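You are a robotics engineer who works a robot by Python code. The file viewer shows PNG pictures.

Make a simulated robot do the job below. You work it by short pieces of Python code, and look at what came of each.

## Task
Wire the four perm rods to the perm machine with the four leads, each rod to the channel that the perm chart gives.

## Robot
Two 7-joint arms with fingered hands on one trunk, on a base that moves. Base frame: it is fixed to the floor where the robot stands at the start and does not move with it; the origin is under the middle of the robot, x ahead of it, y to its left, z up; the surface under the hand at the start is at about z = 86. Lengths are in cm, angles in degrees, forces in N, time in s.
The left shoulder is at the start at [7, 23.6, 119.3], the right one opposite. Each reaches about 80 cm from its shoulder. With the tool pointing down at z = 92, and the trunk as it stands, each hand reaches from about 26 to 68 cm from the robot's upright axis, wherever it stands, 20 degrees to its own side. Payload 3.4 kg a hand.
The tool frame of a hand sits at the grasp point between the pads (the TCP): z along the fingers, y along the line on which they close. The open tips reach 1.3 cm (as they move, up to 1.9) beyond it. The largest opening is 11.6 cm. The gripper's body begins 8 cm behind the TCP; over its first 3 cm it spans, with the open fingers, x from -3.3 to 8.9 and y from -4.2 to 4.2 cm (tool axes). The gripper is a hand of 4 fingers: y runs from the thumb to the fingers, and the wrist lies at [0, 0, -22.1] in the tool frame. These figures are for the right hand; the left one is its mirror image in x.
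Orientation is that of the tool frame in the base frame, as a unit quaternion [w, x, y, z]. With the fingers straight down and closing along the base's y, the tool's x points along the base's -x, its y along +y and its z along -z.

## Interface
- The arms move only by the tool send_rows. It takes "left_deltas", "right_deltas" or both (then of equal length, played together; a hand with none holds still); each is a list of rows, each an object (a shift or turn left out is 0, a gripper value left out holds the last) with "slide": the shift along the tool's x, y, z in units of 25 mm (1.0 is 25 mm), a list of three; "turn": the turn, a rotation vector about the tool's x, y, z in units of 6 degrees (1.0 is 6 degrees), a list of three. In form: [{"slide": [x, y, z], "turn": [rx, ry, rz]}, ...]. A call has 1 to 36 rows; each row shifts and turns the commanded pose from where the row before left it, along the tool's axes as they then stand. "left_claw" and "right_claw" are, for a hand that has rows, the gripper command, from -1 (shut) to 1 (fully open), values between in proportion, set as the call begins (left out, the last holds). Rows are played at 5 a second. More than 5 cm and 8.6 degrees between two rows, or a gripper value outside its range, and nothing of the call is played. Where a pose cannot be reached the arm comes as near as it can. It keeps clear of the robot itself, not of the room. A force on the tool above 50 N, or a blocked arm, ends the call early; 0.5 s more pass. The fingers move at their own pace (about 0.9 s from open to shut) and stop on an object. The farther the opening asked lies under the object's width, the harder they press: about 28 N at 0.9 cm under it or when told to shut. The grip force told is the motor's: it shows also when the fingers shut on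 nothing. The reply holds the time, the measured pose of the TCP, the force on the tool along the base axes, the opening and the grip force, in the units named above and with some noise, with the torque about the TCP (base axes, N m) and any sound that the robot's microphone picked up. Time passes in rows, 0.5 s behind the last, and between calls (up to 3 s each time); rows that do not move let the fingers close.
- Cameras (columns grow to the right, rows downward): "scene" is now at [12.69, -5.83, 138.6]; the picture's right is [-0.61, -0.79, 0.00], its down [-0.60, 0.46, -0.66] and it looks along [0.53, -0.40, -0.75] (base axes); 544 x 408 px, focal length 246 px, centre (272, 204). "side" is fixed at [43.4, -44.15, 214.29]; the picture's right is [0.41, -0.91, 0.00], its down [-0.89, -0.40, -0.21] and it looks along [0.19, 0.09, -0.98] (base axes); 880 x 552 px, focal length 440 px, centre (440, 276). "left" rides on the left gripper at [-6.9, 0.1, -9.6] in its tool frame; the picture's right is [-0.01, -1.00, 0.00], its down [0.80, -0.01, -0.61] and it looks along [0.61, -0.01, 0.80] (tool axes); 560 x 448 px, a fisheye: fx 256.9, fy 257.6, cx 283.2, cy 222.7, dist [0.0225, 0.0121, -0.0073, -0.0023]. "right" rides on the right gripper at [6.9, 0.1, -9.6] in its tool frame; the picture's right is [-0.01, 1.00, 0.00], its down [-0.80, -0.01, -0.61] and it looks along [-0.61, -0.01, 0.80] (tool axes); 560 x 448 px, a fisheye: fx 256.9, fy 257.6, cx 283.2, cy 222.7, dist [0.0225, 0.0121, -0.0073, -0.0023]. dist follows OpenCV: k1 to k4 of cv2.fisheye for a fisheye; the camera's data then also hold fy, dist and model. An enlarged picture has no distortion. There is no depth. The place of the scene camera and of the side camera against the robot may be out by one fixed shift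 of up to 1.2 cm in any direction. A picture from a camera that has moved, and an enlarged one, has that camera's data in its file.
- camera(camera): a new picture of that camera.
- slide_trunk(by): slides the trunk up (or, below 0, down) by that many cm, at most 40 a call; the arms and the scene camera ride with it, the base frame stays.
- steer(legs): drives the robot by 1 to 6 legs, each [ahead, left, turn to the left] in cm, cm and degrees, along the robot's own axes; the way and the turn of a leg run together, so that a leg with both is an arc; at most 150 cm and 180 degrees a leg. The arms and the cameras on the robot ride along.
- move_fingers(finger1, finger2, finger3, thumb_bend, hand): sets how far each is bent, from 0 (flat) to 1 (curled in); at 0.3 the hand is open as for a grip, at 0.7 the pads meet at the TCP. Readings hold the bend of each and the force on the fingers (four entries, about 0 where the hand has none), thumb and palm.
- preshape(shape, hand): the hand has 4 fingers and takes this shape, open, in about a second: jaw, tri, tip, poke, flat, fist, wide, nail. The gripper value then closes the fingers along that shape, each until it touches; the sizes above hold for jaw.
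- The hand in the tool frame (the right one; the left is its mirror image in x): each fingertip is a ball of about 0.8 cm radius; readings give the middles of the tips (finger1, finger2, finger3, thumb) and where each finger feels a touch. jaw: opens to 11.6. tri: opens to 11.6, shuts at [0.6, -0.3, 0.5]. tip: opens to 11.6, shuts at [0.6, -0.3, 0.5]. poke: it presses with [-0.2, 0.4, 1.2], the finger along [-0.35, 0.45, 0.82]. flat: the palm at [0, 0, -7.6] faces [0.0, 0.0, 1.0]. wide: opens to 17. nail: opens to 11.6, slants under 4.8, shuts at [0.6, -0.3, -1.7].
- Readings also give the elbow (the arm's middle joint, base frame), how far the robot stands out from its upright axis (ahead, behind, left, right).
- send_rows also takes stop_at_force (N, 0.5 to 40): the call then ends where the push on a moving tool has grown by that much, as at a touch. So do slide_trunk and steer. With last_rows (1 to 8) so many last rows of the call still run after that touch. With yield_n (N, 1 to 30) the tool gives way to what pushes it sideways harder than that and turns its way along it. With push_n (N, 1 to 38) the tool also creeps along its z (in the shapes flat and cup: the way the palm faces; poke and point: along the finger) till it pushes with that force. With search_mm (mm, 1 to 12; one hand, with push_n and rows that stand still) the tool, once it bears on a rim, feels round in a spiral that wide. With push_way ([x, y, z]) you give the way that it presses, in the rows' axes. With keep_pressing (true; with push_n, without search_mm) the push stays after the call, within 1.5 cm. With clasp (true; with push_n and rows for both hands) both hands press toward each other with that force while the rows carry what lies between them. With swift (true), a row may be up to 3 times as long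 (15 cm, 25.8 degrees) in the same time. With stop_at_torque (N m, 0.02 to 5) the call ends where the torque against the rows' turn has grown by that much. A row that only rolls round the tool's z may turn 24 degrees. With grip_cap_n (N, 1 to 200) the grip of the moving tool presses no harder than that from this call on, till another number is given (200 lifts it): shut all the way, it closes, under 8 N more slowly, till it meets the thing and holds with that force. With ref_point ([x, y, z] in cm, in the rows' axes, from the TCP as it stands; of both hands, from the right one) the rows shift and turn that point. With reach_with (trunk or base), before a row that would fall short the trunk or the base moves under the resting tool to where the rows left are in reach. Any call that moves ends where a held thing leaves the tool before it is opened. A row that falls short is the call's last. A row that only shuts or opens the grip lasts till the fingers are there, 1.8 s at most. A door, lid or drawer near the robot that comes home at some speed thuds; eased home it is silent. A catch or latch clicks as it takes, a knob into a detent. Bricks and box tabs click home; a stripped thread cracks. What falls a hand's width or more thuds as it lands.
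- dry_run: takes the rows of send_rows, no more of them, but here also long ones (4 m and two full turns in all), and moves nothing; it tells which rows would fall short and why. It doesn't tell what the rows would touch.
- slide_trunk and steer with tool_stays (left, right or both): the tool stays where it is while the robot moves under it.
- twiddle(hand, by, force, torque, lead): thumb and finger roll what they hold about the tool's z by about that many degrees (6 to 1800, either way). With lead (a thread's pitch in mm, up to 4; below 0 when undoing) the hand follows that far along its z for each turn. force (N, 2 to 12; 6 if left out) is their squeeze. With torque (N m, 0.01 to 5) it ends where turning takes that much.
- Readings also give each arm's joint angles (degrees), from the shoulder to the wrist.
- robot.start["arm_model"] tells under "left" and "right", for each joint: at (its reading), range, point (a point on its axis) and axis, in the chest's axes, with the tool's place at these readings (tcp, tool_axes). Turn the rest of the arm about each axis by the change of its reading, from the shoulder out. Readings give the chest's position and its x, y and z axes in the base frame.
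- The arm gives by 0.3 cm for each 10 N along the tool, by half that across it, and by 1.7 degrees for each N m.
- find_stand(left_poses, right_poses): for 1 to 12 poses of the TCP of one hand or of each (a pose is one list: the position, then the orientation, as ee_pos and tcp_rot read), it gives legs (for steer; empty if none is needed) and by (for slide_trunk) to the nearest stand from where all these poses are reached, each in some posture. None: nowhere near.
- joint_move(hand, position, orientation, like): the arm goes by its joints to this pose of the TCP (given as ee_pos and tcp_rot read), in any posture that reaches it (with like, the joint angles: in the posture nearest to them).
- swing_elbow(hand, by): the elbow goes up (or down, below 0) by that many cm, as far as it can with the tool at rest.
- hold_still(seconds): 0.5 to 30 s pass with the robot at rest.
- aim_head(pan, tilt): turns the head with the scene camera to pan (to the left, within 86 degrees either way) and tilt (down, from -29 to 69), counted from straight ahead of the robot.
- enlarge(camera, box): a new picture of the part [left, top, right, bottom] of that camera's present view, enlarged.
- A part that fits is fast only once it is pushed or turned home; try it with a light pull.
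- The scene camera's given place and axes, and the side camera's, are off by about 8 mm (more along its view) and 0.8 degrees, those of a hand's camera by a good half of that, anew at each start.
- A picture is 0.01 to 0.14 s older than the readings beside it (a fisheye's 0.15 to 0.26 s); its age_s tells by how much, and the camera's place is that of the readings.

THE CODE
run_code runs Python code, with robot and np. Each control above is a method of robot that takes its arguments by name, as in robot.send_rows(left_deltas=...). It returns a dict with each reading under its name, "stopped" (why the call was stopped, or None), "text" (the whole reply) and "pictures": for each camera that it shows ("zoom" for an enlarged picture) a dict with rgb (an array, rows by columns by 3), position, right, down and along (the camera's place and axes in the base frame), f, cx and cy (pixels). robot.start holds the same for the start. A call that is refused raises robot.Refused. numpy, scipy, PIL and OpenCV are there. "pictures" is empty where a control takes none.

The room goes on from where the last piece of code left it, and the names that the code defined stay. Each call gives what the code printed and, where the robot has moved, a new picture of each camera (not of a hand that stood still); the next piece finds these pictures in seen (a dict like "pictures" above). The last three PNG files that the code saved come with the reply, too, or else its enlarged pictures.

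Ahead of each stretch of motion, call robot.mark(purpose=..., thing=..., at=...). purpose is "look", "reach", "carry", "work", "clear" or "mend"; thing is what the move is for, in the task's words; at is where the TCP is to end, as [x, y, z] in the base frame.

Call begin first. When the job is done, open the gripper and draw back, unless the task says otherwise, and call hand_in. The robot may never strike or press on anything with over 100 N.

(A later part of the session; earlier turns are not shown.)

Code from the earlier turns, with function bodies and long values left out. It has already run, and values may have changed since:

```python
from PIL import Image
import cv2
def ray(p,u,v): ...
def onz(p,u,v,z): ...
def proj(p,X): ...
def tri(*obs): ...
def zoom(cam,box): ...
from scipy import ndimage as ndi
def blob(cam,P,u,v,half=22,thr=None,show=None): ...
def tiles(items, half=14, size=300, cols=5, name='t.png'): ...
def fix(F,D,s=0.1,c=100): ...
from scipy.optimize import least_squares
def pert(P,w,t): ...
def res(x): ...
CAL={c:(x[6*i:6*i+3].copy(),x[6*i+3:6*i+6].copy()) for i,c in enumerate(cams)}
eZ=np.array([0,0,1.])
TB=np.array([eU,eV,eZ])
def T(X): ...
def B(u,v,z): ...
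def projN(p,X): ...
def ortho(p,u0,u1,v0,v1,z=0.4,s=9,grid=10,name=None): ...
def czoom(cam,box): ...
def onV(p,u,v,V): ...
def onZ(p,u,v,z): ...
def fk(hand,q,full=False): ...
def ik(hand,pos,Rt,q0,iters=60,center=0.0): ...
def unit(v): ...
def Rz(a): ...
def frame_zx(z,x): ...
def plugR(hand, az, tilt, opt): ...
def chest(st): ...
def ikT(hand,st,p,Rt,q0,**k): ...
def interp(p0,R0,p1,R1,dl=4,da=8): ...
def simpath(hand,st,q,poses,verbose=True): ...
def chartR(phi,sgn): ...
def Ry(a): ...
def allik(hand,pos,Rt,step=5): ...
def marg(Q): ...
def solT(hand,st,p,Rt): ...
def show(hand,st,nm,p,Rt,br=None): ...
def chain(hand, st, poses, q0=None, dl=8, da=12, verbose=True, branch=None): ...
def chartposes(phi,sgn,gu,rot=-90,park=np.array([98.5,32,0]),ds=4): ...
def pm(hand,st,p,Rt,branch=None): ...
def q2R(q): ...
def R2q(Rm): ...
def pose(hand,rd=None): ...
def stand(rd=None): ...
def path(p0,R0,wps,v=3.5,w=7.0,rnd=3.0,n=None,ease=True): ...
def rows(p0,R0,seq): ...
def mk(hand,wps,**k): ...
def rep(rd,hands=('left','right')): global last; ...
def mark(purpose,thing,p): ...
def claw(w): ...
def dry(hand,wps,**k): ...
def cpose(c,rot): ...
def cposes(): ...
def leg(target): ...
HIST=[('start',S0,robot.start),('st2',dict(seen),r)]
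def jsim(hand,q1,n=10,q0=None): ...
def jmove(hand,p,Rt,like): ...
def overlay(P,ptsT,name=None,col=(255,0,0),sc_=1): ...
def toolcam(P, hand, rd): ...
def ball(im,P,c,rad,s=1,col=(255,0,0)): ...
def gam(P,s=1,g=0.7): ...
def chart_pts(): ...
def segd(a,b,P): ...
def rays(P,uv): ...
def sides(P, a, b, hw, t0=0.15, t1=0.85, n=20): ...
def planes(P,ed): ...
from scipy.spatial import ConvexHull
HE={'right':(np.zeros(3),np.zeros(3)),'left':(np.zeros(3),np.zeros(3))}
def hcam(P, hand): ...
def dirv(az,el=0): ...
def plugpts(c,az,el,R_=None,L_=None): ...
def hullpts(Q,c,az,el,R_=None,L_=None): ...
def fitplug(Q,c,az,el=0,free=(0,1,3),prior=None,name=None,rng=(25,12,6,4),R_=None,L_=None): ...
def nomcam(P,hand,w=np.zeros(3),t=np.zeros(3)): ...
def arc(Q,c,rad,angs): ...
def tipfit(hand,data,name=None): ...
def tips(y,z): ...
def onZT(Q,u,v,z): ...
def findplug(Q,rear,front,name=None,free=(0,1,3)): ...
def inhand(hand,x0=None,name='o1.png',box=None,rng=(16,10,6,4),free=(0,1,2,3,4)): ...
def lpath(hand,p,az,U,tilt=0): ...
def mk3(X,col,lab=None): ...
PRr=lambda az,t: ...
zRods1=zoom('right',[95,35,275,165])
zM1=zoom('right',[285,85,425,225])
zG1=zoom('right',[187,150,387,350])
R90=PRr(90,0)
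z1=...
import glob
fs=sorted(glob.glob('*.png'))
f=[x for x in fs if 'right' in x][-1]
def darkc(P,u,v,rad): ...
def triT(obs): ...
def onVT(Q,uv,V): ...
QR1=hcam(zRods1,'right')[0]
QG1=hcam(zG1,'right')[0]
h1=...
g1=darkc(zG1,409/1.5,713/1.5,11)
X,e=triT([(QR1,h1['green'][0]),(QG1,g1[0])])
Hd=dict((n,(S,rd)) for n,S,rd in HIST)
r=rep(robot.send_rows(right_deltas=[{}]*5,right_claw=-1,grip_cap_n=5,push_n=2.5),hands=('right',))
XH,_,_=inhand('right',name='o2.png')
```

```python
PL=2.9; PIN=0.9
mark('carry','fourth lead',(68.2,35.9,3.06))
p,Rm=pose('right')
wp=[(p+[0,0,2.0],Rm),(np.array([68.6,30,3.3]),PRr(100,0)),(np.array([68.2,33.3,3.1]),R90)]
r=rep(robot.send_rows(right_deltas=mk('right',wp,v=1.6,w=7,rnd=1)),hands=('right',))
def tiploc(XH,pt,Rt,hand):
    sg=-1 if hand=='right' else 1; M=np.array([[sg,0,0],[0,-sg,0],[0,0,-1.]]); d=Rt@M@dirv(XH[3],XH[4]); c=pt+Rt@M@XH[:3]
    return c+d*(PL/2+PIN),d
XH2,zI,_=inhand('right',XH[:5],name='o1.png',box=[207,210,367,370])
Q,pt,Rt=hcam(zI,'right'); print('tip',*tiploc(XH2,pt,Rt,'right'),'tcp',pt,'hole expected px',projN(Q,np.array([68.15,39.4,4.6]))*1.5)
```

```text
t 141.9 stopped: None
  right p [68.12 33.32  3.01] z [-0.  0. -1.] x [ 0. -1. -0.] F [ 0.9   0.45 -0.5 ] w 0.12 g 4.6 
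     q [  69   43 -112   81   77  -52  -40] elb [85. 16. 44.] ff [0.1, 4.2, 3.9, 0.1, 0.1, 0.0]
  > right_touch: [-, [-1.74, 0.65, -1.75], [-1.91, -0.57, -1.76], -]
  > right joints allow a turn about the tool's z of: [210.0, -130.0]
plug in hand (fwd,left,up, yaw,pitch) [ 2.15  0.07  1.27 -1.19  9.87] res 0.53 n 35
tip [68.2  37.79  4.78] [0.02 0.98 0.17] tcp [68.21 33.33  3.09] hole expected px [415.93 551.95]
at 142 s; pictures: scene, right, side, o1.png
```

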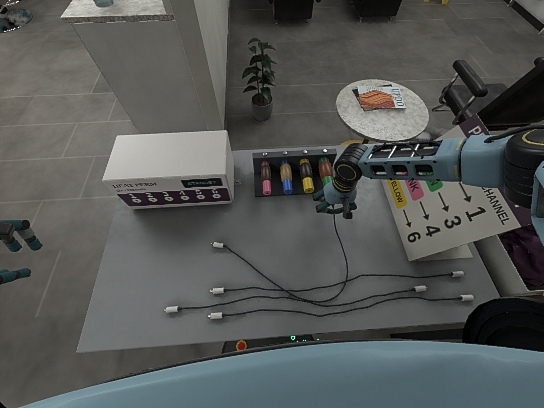

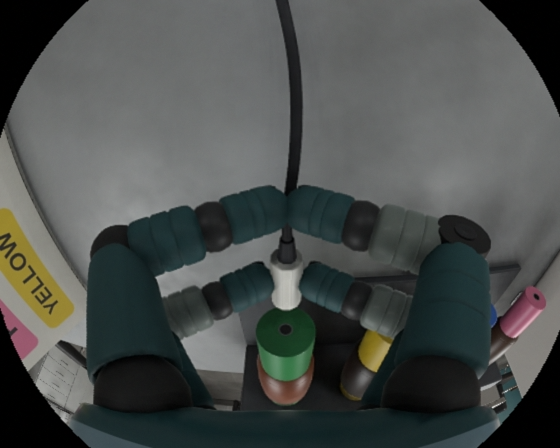

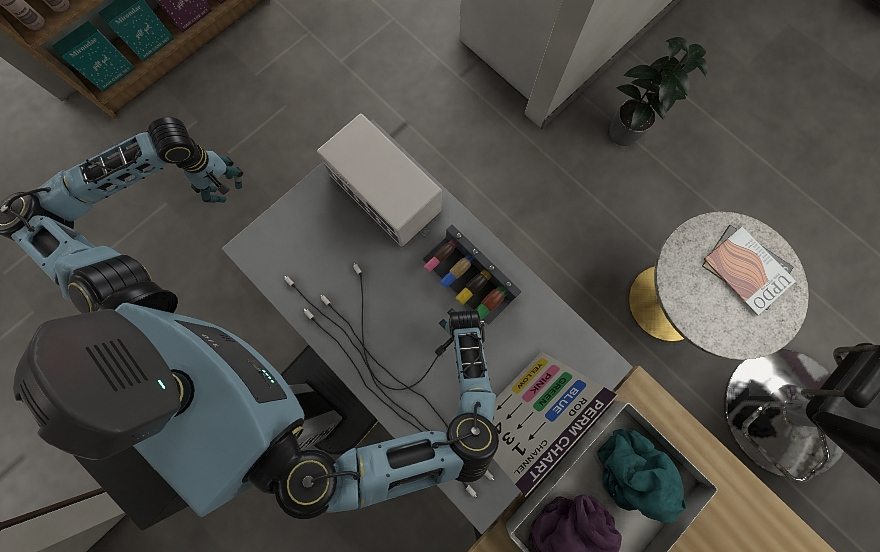

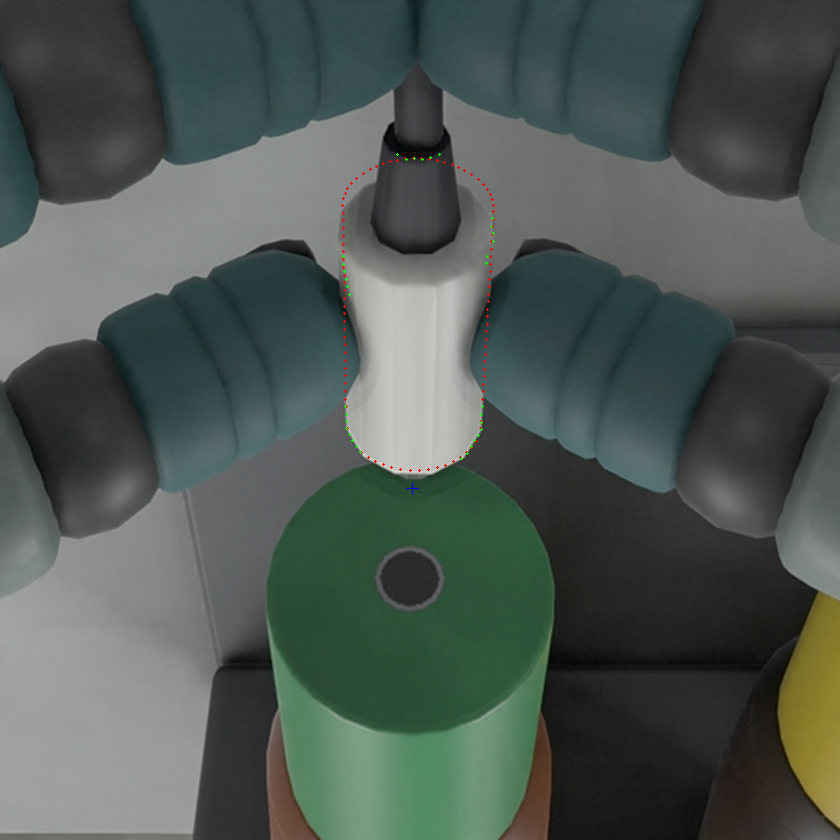

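```python
def toolQ(z,hand):
    w,t=HE[hand]; Qt=nomcam(z,hand,w,t); sg=-1 if hand=='right' else 1; M=np.array([[sg,0,0],[0,-sg,0],[0,0,-1.]]); Q=dict(Qt)
    for k in('position','right','down','along'): Q[k]=M@Qt[k]
    return Q
DIM={'R':0.70,'L':2.9,'r0':0.39,'r1':0.28,'l':1.05,'bv':0.1}
def mpts(x,D):
    c=x[:3]; d=dirv(x[3],x[4]); a=unit(np.cross(d,eZ)); b=np.cross(a,d); t=np.linspace(0,2*np.pi,48,endpoint=False)
    ring=np.outer(np.cos(t),a)+np.outer(np.sin(t),b); L_,R_,bv=D['L'],D['R'],D['bv']
    body=np.vstack([c+d*s+ring*rr for s,rr in((-L_/2,R_-bv),(-L_/2+bv,R_),(L_/2-bv,R_),(L_/2,R_-bv))])
    rel=np.vstack([c-d*L_/2+ring*D['r0'],c-d*(L_/2+D['l'])+ring*D['r1']])
    return body,rel
def hullS(uv,step=5):
    hv=ConvexHull(uv).vertices; I=[];J=[];S=[];Nn=[]
    for i,j in zip(hv,np.roll(hv,-1)):
        e=uv[j]-uv[i]; l=np.linalg.norm(e); k=max(1,int(l/step))
        for s in (np.arange(k)+.5)/k: I.append(i);J.append(j);S.append(s);Nn.append(np.array([e[1],-e[0]])/l)
    I,J,S=np.array(I),np.array(J),np.array(S)[:,None]
    return I,J,S,np.array(Nn),uv[I]*(1-S)+uv[J]*S
def fit2(Q,x0,free=(0,1,2,3,4),dfree=(),prior=None,rng=(12,8,5,4),name=None):
    im=ndi.gaussian_filter(Q['rgb'].astype(float),(0.8,0.8,0)); g=im[...,0]; x=np.array(x0[:5],float); x0=x.copy(); D=dict(DIM); free=list(free)
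    smp=lambda a,q: ndi.map_coordinates(a,[q[...,1],q[...,0]],order=1,mode='nearest')
    for k in rng:
        parts=[]; U2=[projN(Q,X) for X in mpts(x,D)]; relh=ConvexHull(U2[1])
        for pi,uv0 in enumerate(U2):
            I,J,S,Nn,uv=hullS(uv0); o=np.arange(-k,k+.01,0.25); q=uv[:,None]+o[None,:,None]*Nn[:,None]
            gr=np.gradient(smp(g,q),axis=1)*(-1 if pi==0 else 1); i=gr.argmax(1); e=q[np.arange(len(q)),i]; st_=gr.max(1)
            col=np.stack([smp(im[...,ch],e+Nn*5) for ch in range(3)],1); teal=(col[:,1]>1.18*col[:,0]+2)&(col[:,2]>0.88*col[:,1])
            ok=(~teal)&(st_>1.2)&(i>1)&(i<len(o)-2)
            if pi==0: ok&=((uv@relh.equations[:,:2].T+relh.equations[:,2]).max(1)>k+2)
            parts.append((I,J,S,Nn,e,ok))
        def f(y):
            xx=x.copy(); xx[free]=y[:len(free)]; DD=dict(D,**dict(zip(dfree,y[len(free):]))); rr=[]
            for X,(I,J,S,Nn,e,ok) in zip(mpts(xx,DD),parts):
                u=projN(Q,X); rr.append((((u[I]*(1-S)+u[J]*S)-e)*Nn).sum(1)[ok])
            if prior: rr.append([2*(xx[j]-x0[j])/s for j,s in prior.items()])
            return np.concatenate(rr)
        so=least_squares(f,np.r_[x[free],[D[q_] for q_ in dfree]],loss='cauchy',f_scale=max(1,k/6)); x[free]=so.x[:len(free)]; D.update(zip(dfree,so.x[len(free):]))
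    if name:
        v=gam(Q,1.5); ip=lambda p_: tuple(np.round((p_+.5)*1.5-.5).astype(int).tolist())
        for X,pa in zip(mpts(x,D),parts):
            for p_ in hullS(projN(Q,X))[4]: cv2.circle(v,ip(p_),1,(255,0,0),-1)
            for p_ in pa[4][pa[5]]: cv2.circle(v,ip(p_),1,(0,255,0),-1)
        cv2.drawMarker(v,ip(projN(Q,x[:3]+dirv(x[3],x[4])*(D['L']/2+PIN))),(0,0,255),cv2.MARKER_CROSS,12,1); Image.fromarray(v).save(name)
    return x,D,float(np.median(np.abs(so.fun))),[int(p_[5].sum()) for p_ in parts]
# calibrate the sizes on the picture with the nails on the table (plug axis 0.70 over the table = 1.48 up)
Qt=toolQ(z1,'right'); xx,D,e,n=fit2(Qt,[2.0,0,1.49,0,0],free=(0,1,3),dfree=('R','L','r0','r1','l'),name='o2.png'); print(xx,D,e,n)
DIM.update({k:float(v) for k,v in D.items()}); PL=DIM['L']
print(fit2(Qt,xx,prior={0:.5,2:.3,4:10}))
XH2,_,e,n=fit2(toolQ(zI,'right'),xx,prior={0:.5,2:.3,4:10},name='o1.png'); print(XH2,e,n)
g2=darkc(zI,409.5/1.5,578/1.5,20); QI,pt,Rt=hcam(zI,'right')
print(triT([(QG1,g1[0]),(QI,g2[0])]),triT([(QR1,h1['green'][0]),(QI,g2[0])]),triT([(QR1,h1['green'][0]),(QG1,g1[0]),(QI,g2[0])]))
for V in (38.8,39.1,39.4,39.7): print(onVT(QI,g2[0],V),onVT(QG1,g1[0],V),onVT(QR1,h1['green'][0],V))
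print('tip',*tiploc(XH2,pt,Rt,'right'))
```

```text
[ 2.13  0.01  1.49 -0.04  0.  ] {'R': np.float64(0.7025818368861171), 'L': np.float64(2.9908291072901307), 'r0': np.float64(0.40154571730067756), 'r1': np.float64(0.2724460230141105), 'l': np.float64(1.0042490823174386), 'bv': 0.1} 0.2635019897946203 [90, 43]
(array([ 2.13,  0.01,  1.49, -0.05,  0.01]), {'R': 0.7025818368861171, 'L': 2.9908291072901307, 'r0': 0.40154571730067756, 'r1': 0.2724460230141105, 'l': 1.0042490823174386, 'bv': 0.1}, 0.26156060957255806, [90, 44])
[ 2.07  0.05  1.49 -0.52 -1.38] 0.46894568680519344 [30, 59]
(array([68.04, -7.24, 30.28]), [0.12, 0.12]) (array([68.22, 39.35,  4.93]), [0.02, 0.02]) (array([68.2 , 39.43,  4.7 ]), [0.08, 0.24, 0.18])
[68.23 38.8   5.24] [68.1 38.8  4.8] [67.85 38.8   5.84]
[68.23 39.1   5.08] [68.1  39.1   4.63] [68.04 39.1   5.33]
[68.23 39.4   4.92] [68.11 39.4   4.47] [68.24 39.4   4.83]
[68.23 39.7   4.75] [68.11 39.7   4.3 ] [68.43 39.7   4.33]
tip [68.18 37.79  4.53] [ 0.01  1.   -0.02]
at 142 s; pictures: o2.png, o1.png
```

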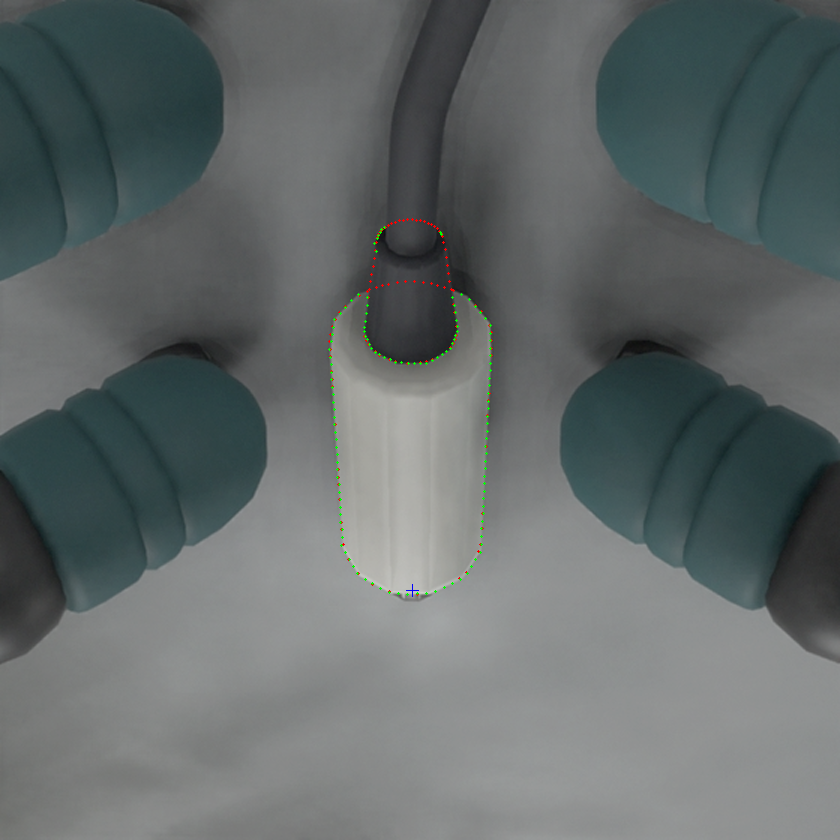

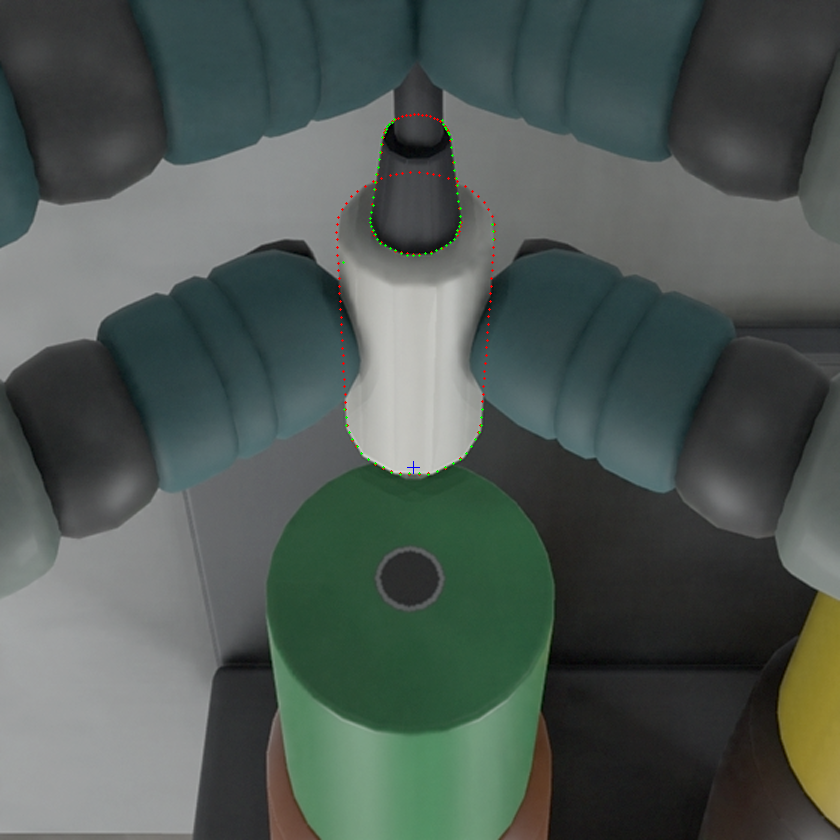

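```python
r=rep(robot.hold_still(seconds=0.5),hands=('right',))
zI=zoom('right',[207,210,367,370]); QI,pt,Rt=hcam(zI,'right')
XH2,_,e,n=fit2(toolQ(zI,'right'),XH2,prior={0:.5,2:.2,4:10},name='o1.png'); print(XH2,e,n)
g2=darkc(zI,409.5/1.5,578/1.5,20); print(g2,pt)
for V in (39.1,39.4,39.7): print(onVT(QI,g2[0],V))
print('tip',*tiploc(XH2,pt,Rt,'right'))
zs=czoom('side',[440,280,520,350]); Image.fromarray(gam(zs)).save('o2.png')
zP=zoom('right',[470,250,560,340]); Image.fromarray(gam(zP)).save('o3.png')
```

```text
t 145.4 stopped: None
  right p [68.11 33.29  2.99] z [-0.  0. -1.] x [ 0. -1. -0.] F [ 0.05 -0.95  0.5 ] w 0.11 g 5.0 
     q [  69   43 -112   81   77  -52  -39] elb [85. 16. 44.] ff [0.0, 3.8, 3.7, 0.0, 0.0, 0.1]
  > left_mean force: [0.15, -0.13, -0.32]
  > right_mean force: [0.2, -0.27, -0.02]
  > right_touch: [-, [-1.84, 0.74, -1.64], [-1.9, -0.58, -1.74], -]
[ 2.08  0.05  1.43 -0.56 -2.16] 0.3055646527222926 [27, 58]
(array([275.37, 381.77]), np.float64(18.61018108591451)) [68.21 33.32  3.06]
[68.18 39.1   4.99]
[68.18 39.4   4.83]
[68.18 39.7   4.66]
tip [68.18 37.79  4.42] [ 0.01  1.   -0.03]
at 146 s; pictures: scene, side, o1.png, o2.png, o3.png
```

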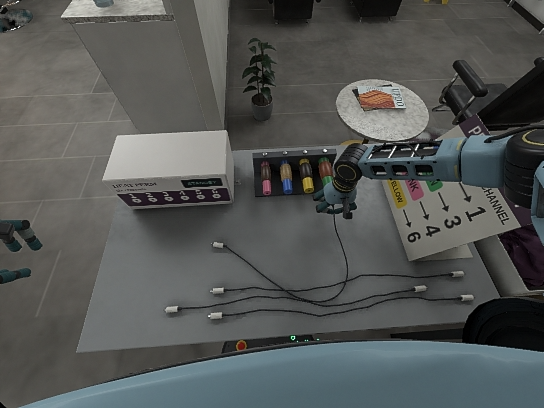

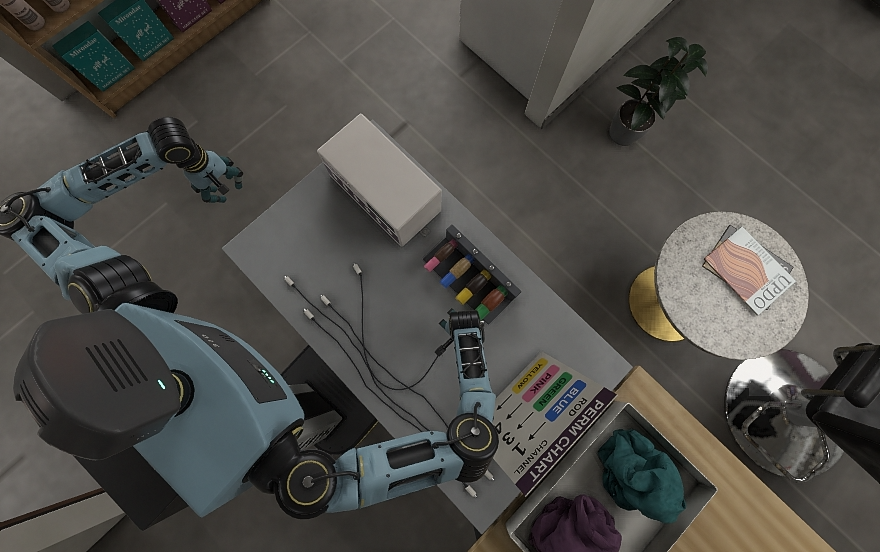

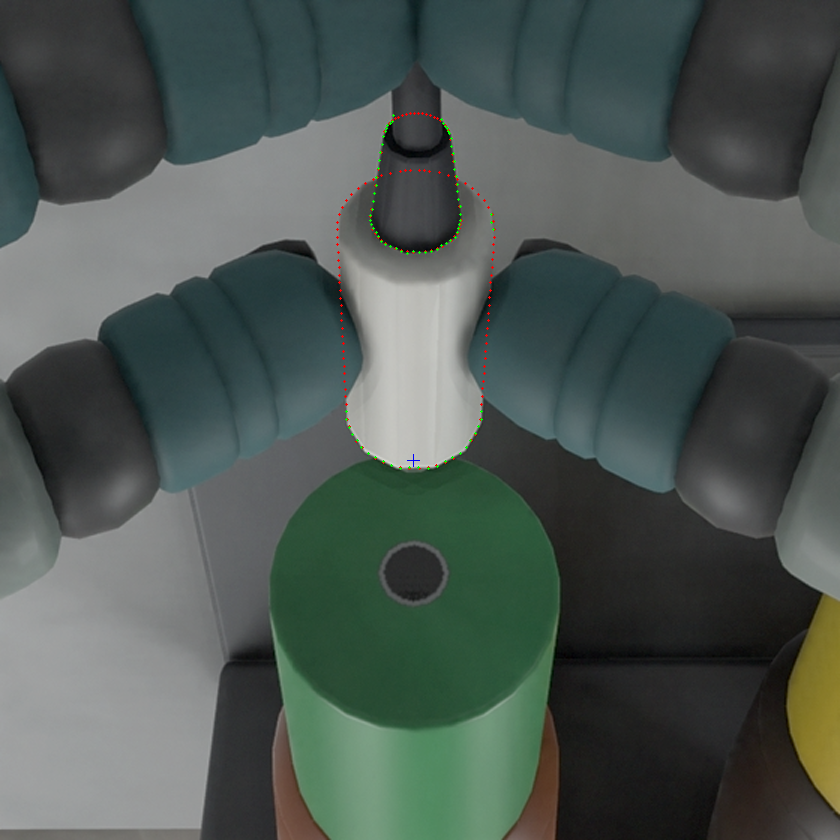

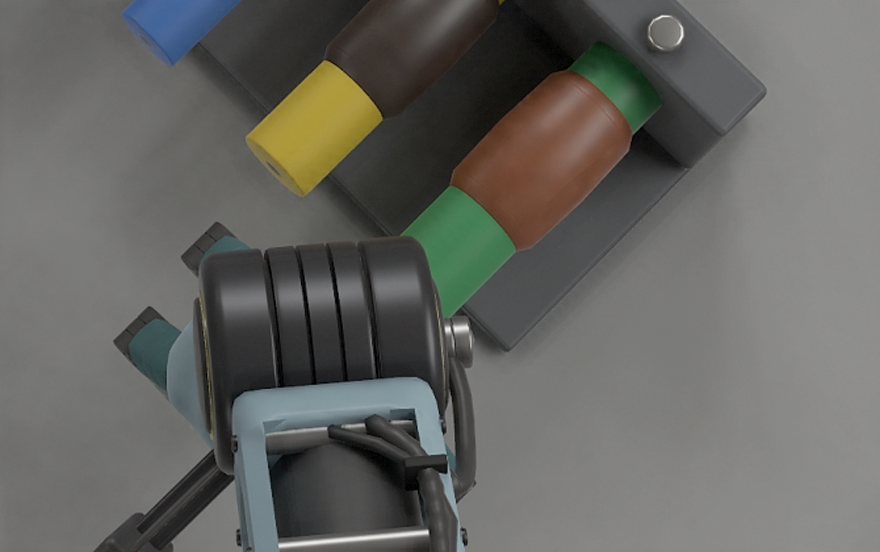

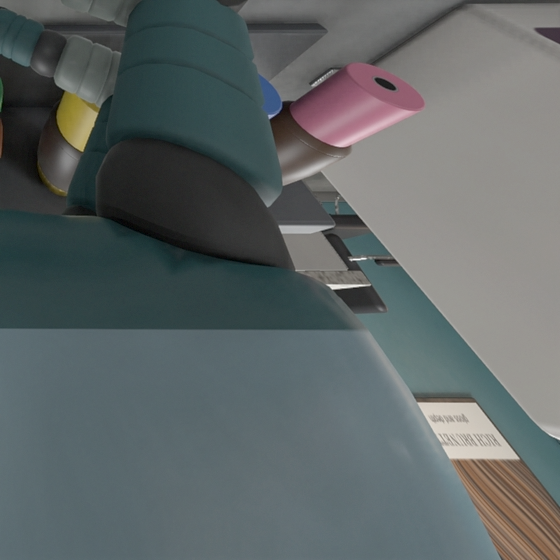

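```python
QP=hcam(zP,'right')[0]; pk=darkc(zP,385,83,7)[0]
Vs=np.linspace(38.5,40.5,41); sp=[onVT(QI,g2[0],V)[0]-onVT(QP,pk,V)[0] for V in Vs]; Vh=float(np.interp(19.53,sp,Vs)); print('V from spacing',Vh,onVT(QP,pk,Vh),onVT(QI,g2[0],Vh))
Vh=0.5*np.clip(Vh,39.0,39.8)+0.5*39.38; hole=onVT(QI,g2[0],Vh); tip,dd=tiploc(XH2,pt,Rt,'right'); tip[2]-=0.04
dl=hole-tip; print(hole,dl)
p,Rm=pose('right')
mark('work','fourth lead into the green rod',p+dl+[0,PIN,0])
seq=[(p+np.array([dl[0],(dl[1]-0.3)*s,dl[2]*min(1,s*1.5)]),Rm) for s in (0.33,0.67,1)]
seq+=[(seq[-1][0]+np.array([0,0.15*i,0]),Rm) for i in range(1,11)]
r=rep(robot.send_rows(right_deltas=rows(p,Rm,seq),stop_at_force=6),hands=('right',))
zI2=zoom('right',[207,210,367,370]); Q2,pt2,Rt2=hcam(zI2,'right')
XH3,_,e,n=fit2(toolQ(zI2,'right'),XH2,prior={0:.5,2:.2,4:10},rng=(25,12,6,4),name='o1.png'); print(XH3,e,n,'tip',*tiploc(XH3,pt2,Rt2,'right'))
```

```text
V from spacing 39.03858682151114 [48.65 39.04  5.04] [68.18 39.04  5.03]
[68.18 39.21  4.93] [-0.    1.42  0.55]
t 149.2 stopped: stopped in row 12 (right hand): the force on the tool changed by as much as was asked; the commanded pose now lies on the row's line, as far along as the tool got
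  right p [68.23 35.28  3.62] z [-0.  0. -1.] x [ 0. -1. -0.] F [ 0.7  -4.02  0.9 ] w 0.07 g 4.7 
     q [  69   41 -110   76   80  -53  -43] elb [84. 17. 44.] ff [0.0, 3.6, 4.4, 0.0, 0.0, 0.1]
  > right_touch: [-, [-1.82, 0.73, -1.58], [-1.94, -0.54, -1.55], -]
  > right joints allow a turn about the tool's z of: [220.0, -120.0]
  > stopped in row 12 (right hand): the force on the tool changed by as much as was asked; the commanded pose now lies on the row's line, as far along as the tool got
[ 2.04  0.05  1.34 -1.8  -2.7 ] 0.28548193082081386 [46, 58] tip [68.26 39.78  4.77] [ 0.03  1.   -0.04]
at 149 s; pictures: scene, right, side, o1.png
```

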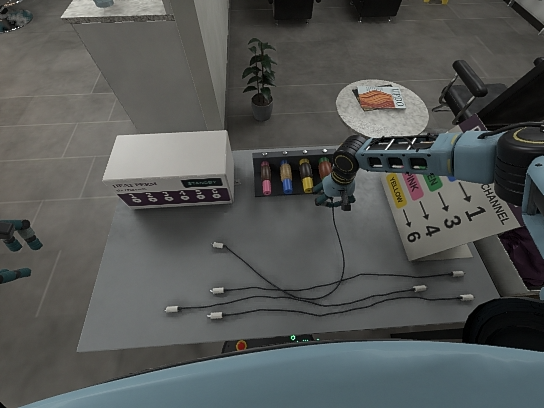

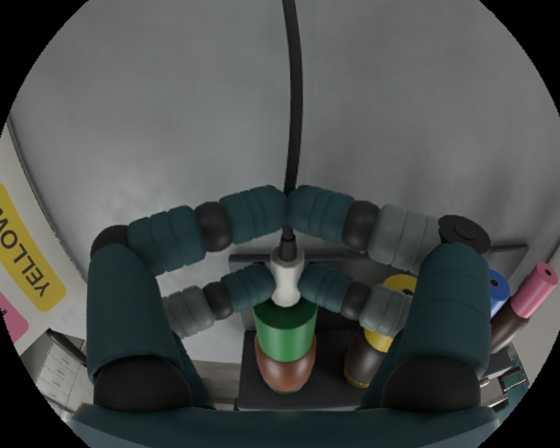

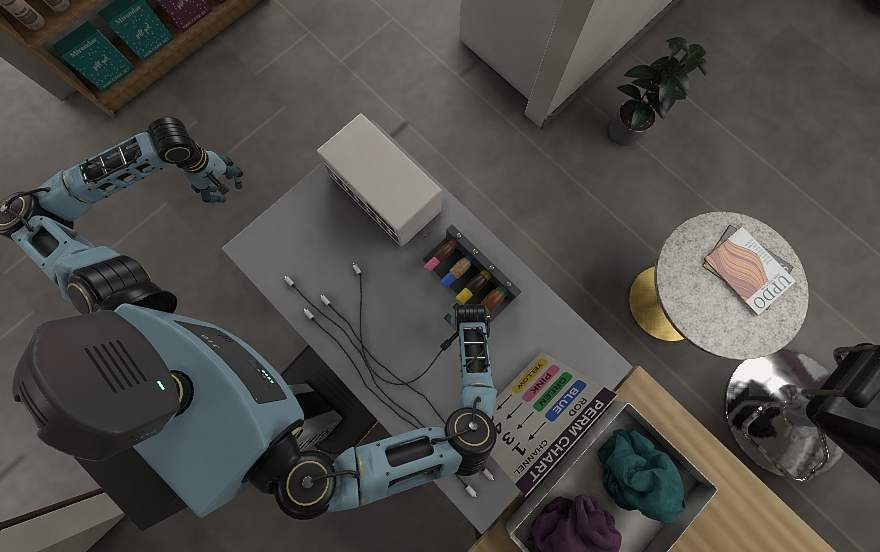

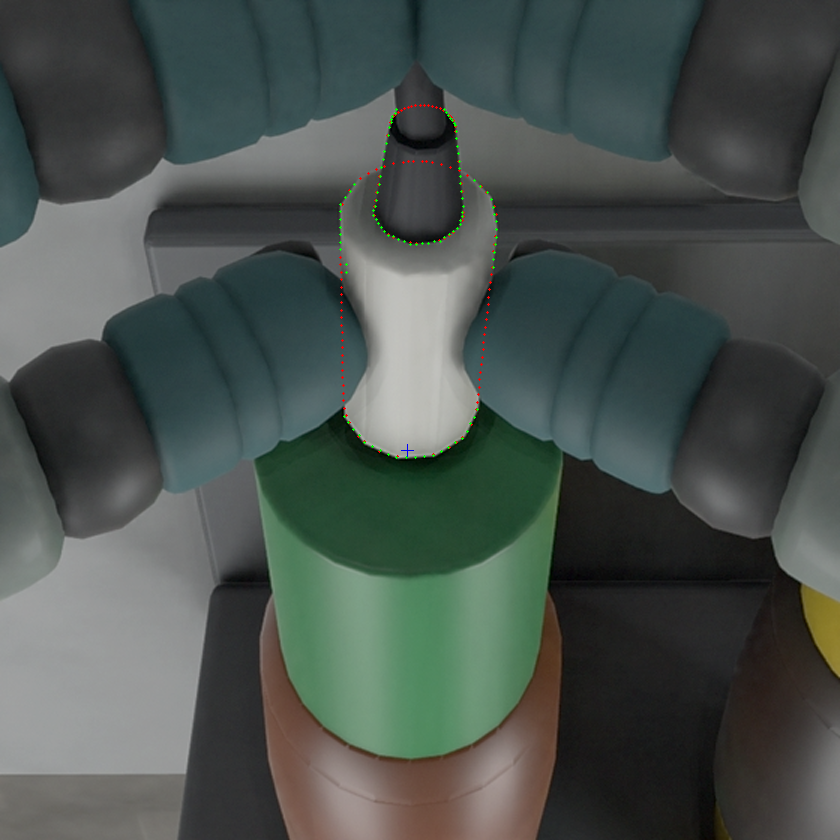

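```python
def rodgap(Q,XH,pt,Rt,hand,rimpx,rad,Zc):
    # place of the rod's face from the top of its rim
    P_=onZT(Q,*rimpx,Zc+rad); tip,d=tiploc(XH,pt,Rt,hand); return P_[1],(tip-d*PIN)[1]
top=onVT(QI,(415/1.5,727/1.5),Vh); print('rod radius',top[2]-hole[2]); RADG=top[2]-hole[2]
print('face V, plug front V',rodgap(Q2,XH3,pt2,Rt2,'right',(408/1.5,576/1.5),RADG,hole[2]))
p,Rm=pose('right')
seq=[(p+np.array([0,0.1*i,-0.02*i]),Rm) for i in range(1,7)]
r=rep(robot.send_rows(right_deltas=rows(p,Rm,seq),right_claw=-1,grip_cap_n=8,stop_at_force=7),hands=('right',))
zI2=zoom('right',[207,210,367,370]); Q2,pt2,Rt2=hcam(zI2,'right')
XH3,_,e,n=fit2(toolQ(zI2,'right'),XH3,prior={0:.5,2:.2,4:10},rng=(25,12,6,4),name='o1.png'); print(XH3,e,n,'tip',*tiploc(XH3,pt2,Rt2,'right'))
```

```text
rod radius 1.6567594738778082
face V, plug front V (np.float64(39.10978405456695), np.float64(38.88333035428554))
t 151.1 stopped: stopped in row 6 (right hand): the force on the tool changed by as much as was asked; the commanded pose now lies on the row's line, as far along as the tool got
  right p [68.18 35.52  3.49] z [-0.    0.01 -1.  ] x [ 0.   -1.   -0.01] F [ 0.42 -6.06  1.9 ] w 0.0 g 8.2 
     q [  68   40 -110   76   80  -54  -44] elb [83. 16. 44.] ff [0.0, 6.5, 6.8, 0.0, 0.0, 0.0]
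  > right_touch: [-, [-1.79, 0.7, -1.66], [-1.91, -0.54, -1.61], -]
  > right joints allow a turn about the tool's z of: [220.0, -120.0]
  > stopped in row 6 (right hand): the force on the tool changed by as much as was asked; the commanded pose now lies on the row's line, as far along as the tool got
[ 2.03  0.04  1.32 -1.2  -1.77] 0.276176744569772 [45, 60] tip [68.26 39.78  4.65] [ 0.02  1.   -0.02]
at 151 s; pictures: scene, side, o1.png
```

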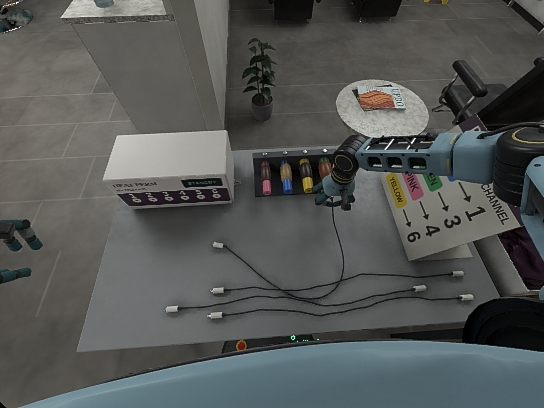

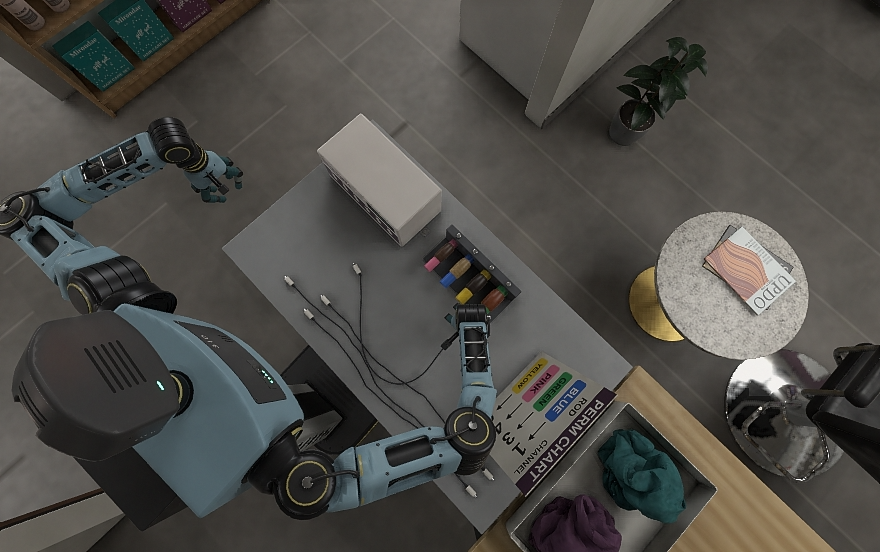

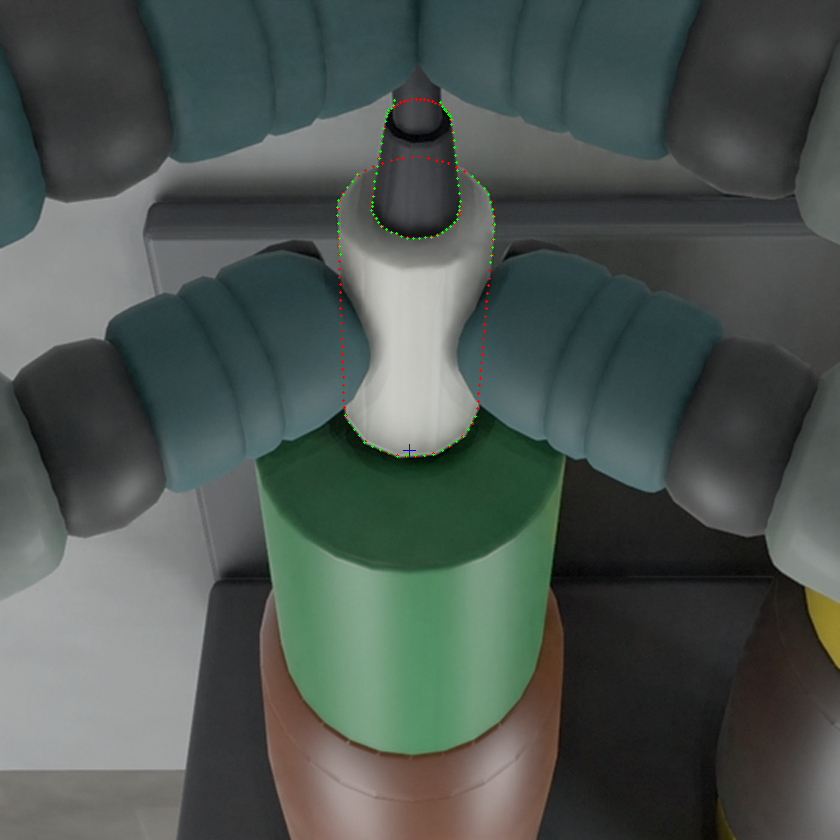

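```python
Hd=dict((n,(S,rd)) for n,S,rd in HIST)
Qc=hcam(Hd['chartGrip'][0]['right'],'right')[0]; print(Qc['position'])
for z_ in (4.6,5.0): print('pink end',onZT(Qc,457.6,255,z_),onZT(Qc,458.2,244,z_),onZT(Qc,457.2,267,z_))
Qd=hcam(Hd['preChart'][0]['right'],'right')[0]; print(Qd['position'],onZT(Qd,440.3,155.5,4.8))
for V in (39.1,39.4,39.7):
    print(V,'width zI',onVT(QI,(271/1.5,585/1.5),V)[0]-onVT(QI,(559/1.5,585/1.5),V)[0],'top',onVT(QI,(415/1.5,727/1.5),V)[2],'hole',onVT(QI,g2[0],V)[2],'| now top',onVT(Q2,(408/1.5,571/1.5),V)[2],'plug rim',onVT(Q2,(410/1.5,457/1.5),V)[2])
zs=pert(Hd['zooms'][0]['Rs'],*CAL['side'])
for nm,a,b in [('green',(472,477),(510,512)),('yel',(394,398),(429,431)),('blue',(319,321),(349,350)),('pink',(244,247),(270,273))]:
    A_,B_=onZ(zs,*a,4.85),onZ(zs,*b,4.85); print(nm,(A_+B_)/2,np.linalg.norm(A_-B_))
print(Q2['position'],QI['position'],pt2,pose('right')[0])
Image.fromarray(gam(zoom('right',[247,250,327,330]),1.5)).save('o1.png')
Image.fromarray(gam(zoom('scene',[310,170,370,225]),1.6)).save('o2.png')
```

```text
[43.35 35.1  32.97]
pink end [48.72 39.38  4.6 ] [47.57 39.34  4.6 ] [50.   39.46  4.6 ]
pink end [48.65 39.32  5.  ] [47.51 39.29  5.  ] [49.9 39.4  5. ]
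[57.08 35.59 52.62] [48.75 39.37  4.8 ]
39.1 width zI 3.2235562480631756 top 6.6347864648791575 hole 4.992242697909356 | now top 6.407993271784333 plug rim 5.179482962644688
39.4 width zI 3.3001360146556635 top 6.509379994089914 hole 4.827815466006346 | now top 6.24402385110964 plug rim 4.98075907380844
39.7 width zI 3.376715781248137 top 6.383973523300669 hole 4.66338823410333 | now top 6.080054430434941 plug rim 4.782035184972187
green [68.21 38.82  4.85] 2.985695558243841
yel [61.64 38.84  4.85] 2.8237853159827084
blue [55.09 38.91  4.85] 2.488116736910085
pink [48.61 38.85  4.85] 2.2270625603602907
[68.27 28.5  12.2 ] [68.22 26.47 11.91] [68.26 35.36  3.37] [68.18 35.52  3.49]
at 151 s; pictures: o1.png, o2.png
```

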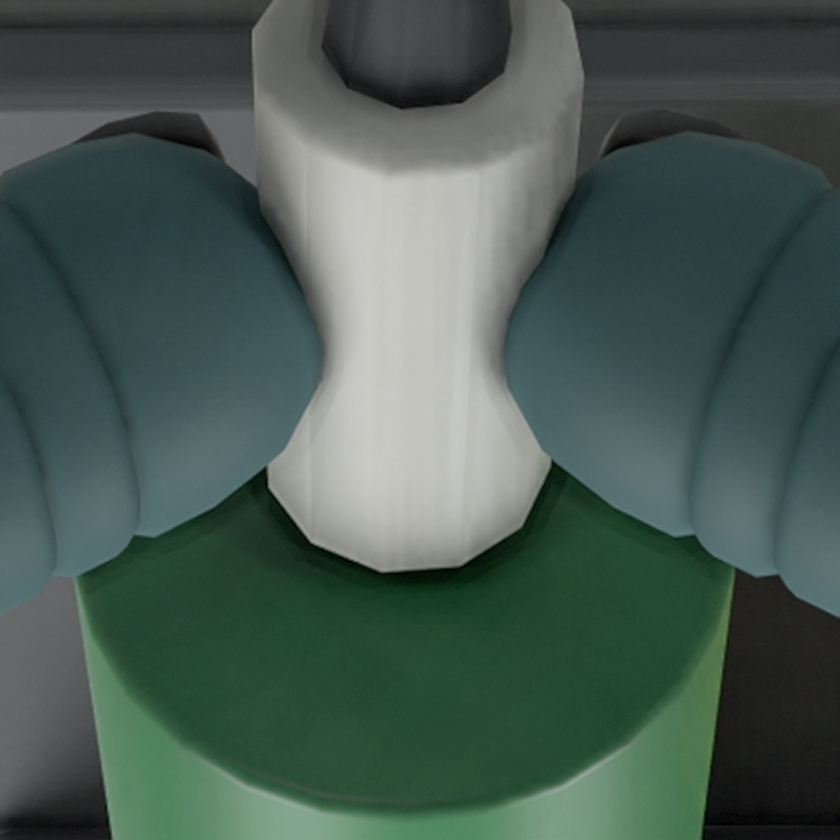

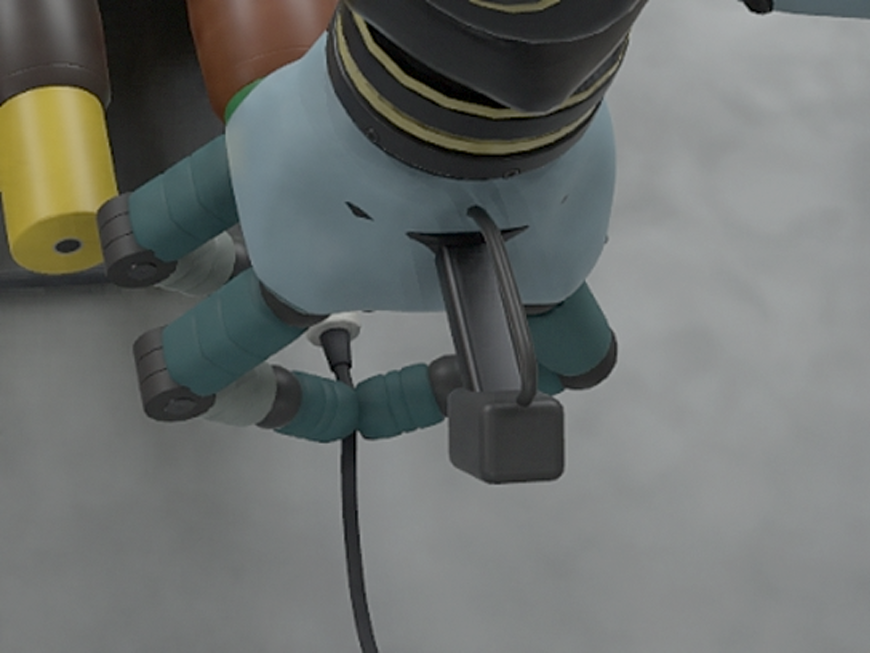

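```python
p,Rm=pose('right')
def plugrod(hand='right',name='o1.png',X=None):
    z=zoom(hand,[207,210,367,370]); Q,pt,Rt=hcam(z,hand)
    X,_,e,n=fit2(toolQ(z,hand),X,prior={0:.5,2:.2,4:10},rng=(25,12,6,4),name=name); print('in hand',X,round(e,2),n,'tcp',pt,'tip',tiploc(X,pt,Rt,hand)[0]); return X,Q,pt,Rt
for k in range(2):
    seq=[(p+np.array([0,-0.11*i,0]),Rm) for i in range(1,3)]
    r=rep(robot.send_rows(right_deltas=rows(p,Rm,seq)+[{}]*3),hands=('right',))
    XH3,Q2,pt2,Rt2=plugrod(name='o%d.png'%(k+1),X=XH3)
    if (TB@r['right_mean force'])[1]>1.2: break
```

```text
t 152.2 stopped: None
  right p [68.18 35.47  3.54] z [-0.  0. -1.] x [ 0. -1. -0.] F [ 0.58 -1.49  1.3 ] w 0.0 g 7.8 
     q [  69   41 -110   76   80  -54  -44] elb [84. 16. 44.] ff [0.1, 6.6, 6.3, 0.0, 0.0, 0.0]
  > left_mean force: [-0.13, 0.24, -0.36]
  > right_mean force: [-1.35, 0.72, 0.87]
  > right_touch: [-, [-1.87, 0.68, -1.54], [-1.91, -0.61, -1.65], -]
  > right joints allow a turn about the tool's z of: [220.0, -120.0]
in hand [ 2.06  0.04  1.31 -1.02 -2.03] 0.3 [45, 60] tcp [68.26 35.32  3.41] tip [68.25 39.76  4.67]
t 153.3 stopped: None
  right p [68.21 35.44  3.67] z [-0.  0. -1.] x [ 0. -1. -0.] F [-0.01  4.18 -0.4 ] w 0.0 g 8.3 
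     q [  69   41 -110   77   79  -54  -43] elb [84. 16. 44.] ff [0.1, 6.3, 5.9, 0.1, 0.0, 0.1]
  > left_mean force: [-0.12, -0.02, -0.21]
  > right_mean force: [3.45, -1.31, -0.13]
  > right_touch: [-, [-1.74, 0.79, -1.56], [-1.94, -0.56, -1.6], -]
  > right joints allow a turn about the tool's z of: [220.0, -130.0]
in hand [ 2.12  0.06  1.28 -0.37 -2.09] 0.29 [44, 58] tcp [68.24 35.29  3.69] tip [68.18 39.8   4.89]
at 153 s; pictures: scene, side, o1.png, o2.png
```

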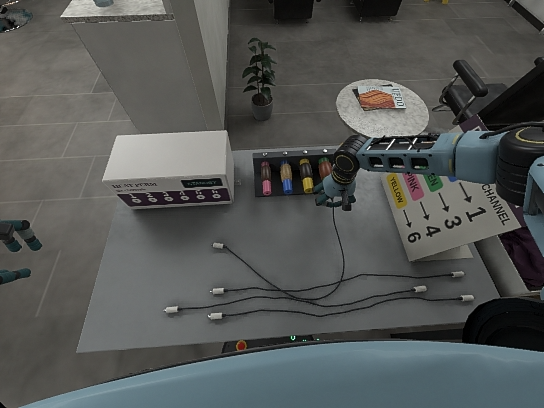

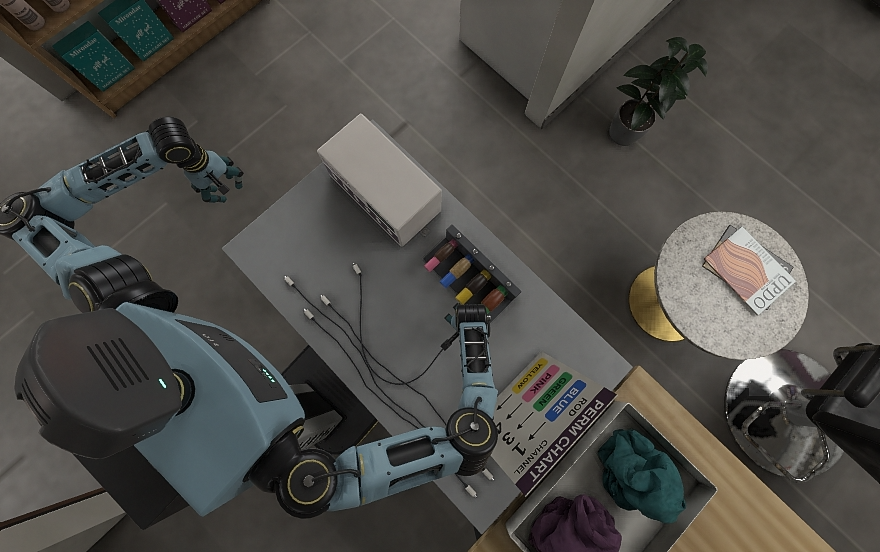

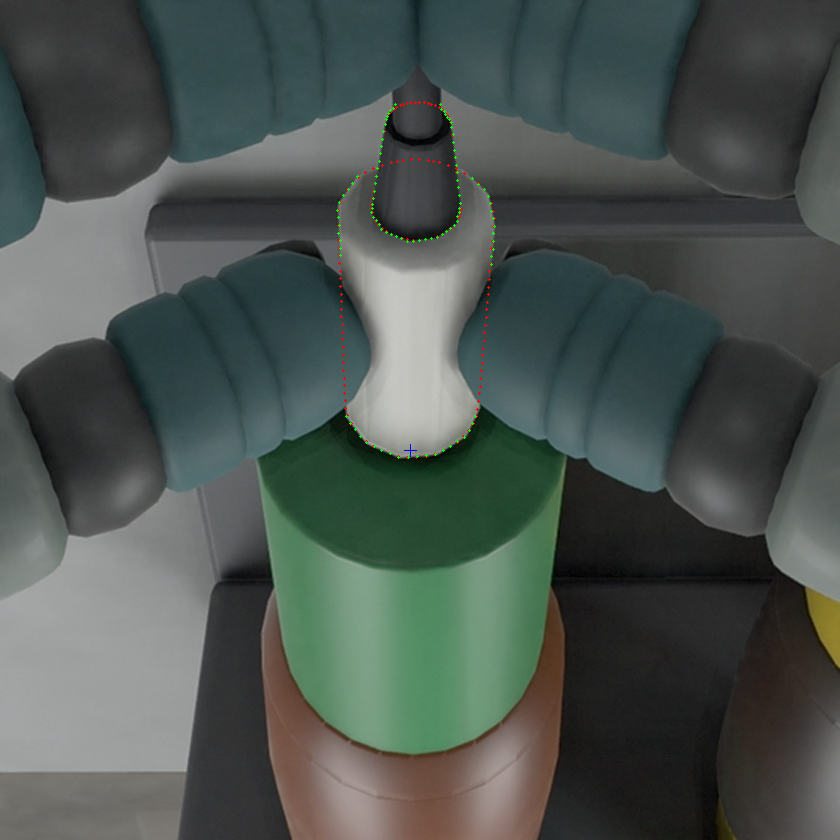

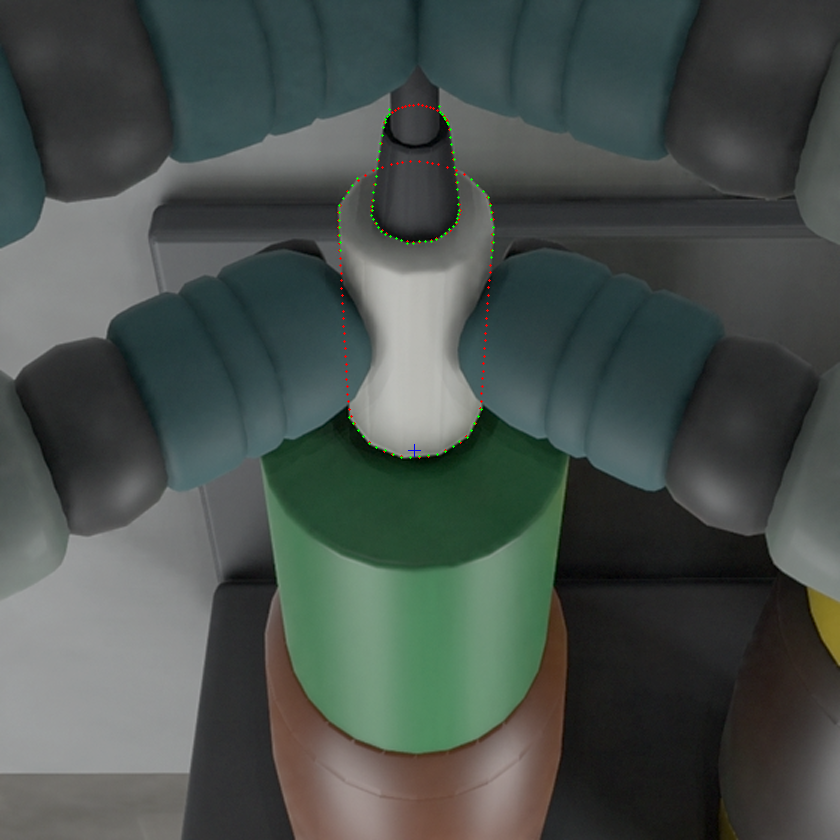

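```python
p,Rm=pose('right')
mark('clear','fourth lead in the green rod',(72,20,14))
r=rep(robot.send_rows(right_deltas=rows(p,Rm,[(p+[0,0.2,0],Rm)])+[{}]*3,right_claw=claw(2.6)),hands=('right',))
p,Rm=pose('right')
wp=[(p+[0,-0.6,3.5],Rm),(np.array([70,27,12.]),PRr(65,0)),(np.array([72,20,14.]),PRr(10,0))]
r=rep(robot.send_rows(right_deltas=mk('right',wp,v=2.5,rnd=1.5)+[{}]),hands=('right',))
zs=czoom('side',[445,290,515,345]); Image.fromarray(gam(zs)).save('o1.png')
Q,pt,Rt=hcam(robot.camera(camera='right')['pictures']['right'],'right'); u,v=projN(Q,np.array([68.2,38,4.9])); print(u,v)
zz=zoom('right',[u-40,max(0,v-40),min(560,u+40),v+40]); Image.fromarray(gam(zz,1.4)).save('o2.png')
```

```text
t 154.5 stopped: None
  right p [68.18 35.47  3.69] z [-0.  0. -1.] x [ 0. -1. -0.] F [ 1.21 -0.07  0.  ] w 2.52 g 0.2 
     q [  69   41 -110   77   80  -54  -44] elb [84. 17. 44.] ff [0.0, 0.0, 0.0, 0.0, 0.0, 0.0]
  > left_mean force: [0.04, 0.05, 0.1]
  > right_mean force: [0.09, -0.05, -0.05]
  > right joints allow a turn about the tool's z of: [220.0, -120.0]
t 157.9 stopped: None
  right p [72.06 19.95 13.84] z [ 0.  0. -1.] x [-0.98 -0.18 -0.  ] F [ 0.48 -0.14  0.7 ] w 2.51 g 0.0 
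     q [  70   76 -106  128   63  -66   52] elb [95.  5. 50.] ff [0.0, 0.1, 0.0, 0.0, 0.1, 0.0]
  > right joints allow a turn about the tool's z of: [120.0, -230.0]
490.3096175369093 154.5629316206736
at 158 s; pictures: scene, right, side, o1.png, o2.png
```

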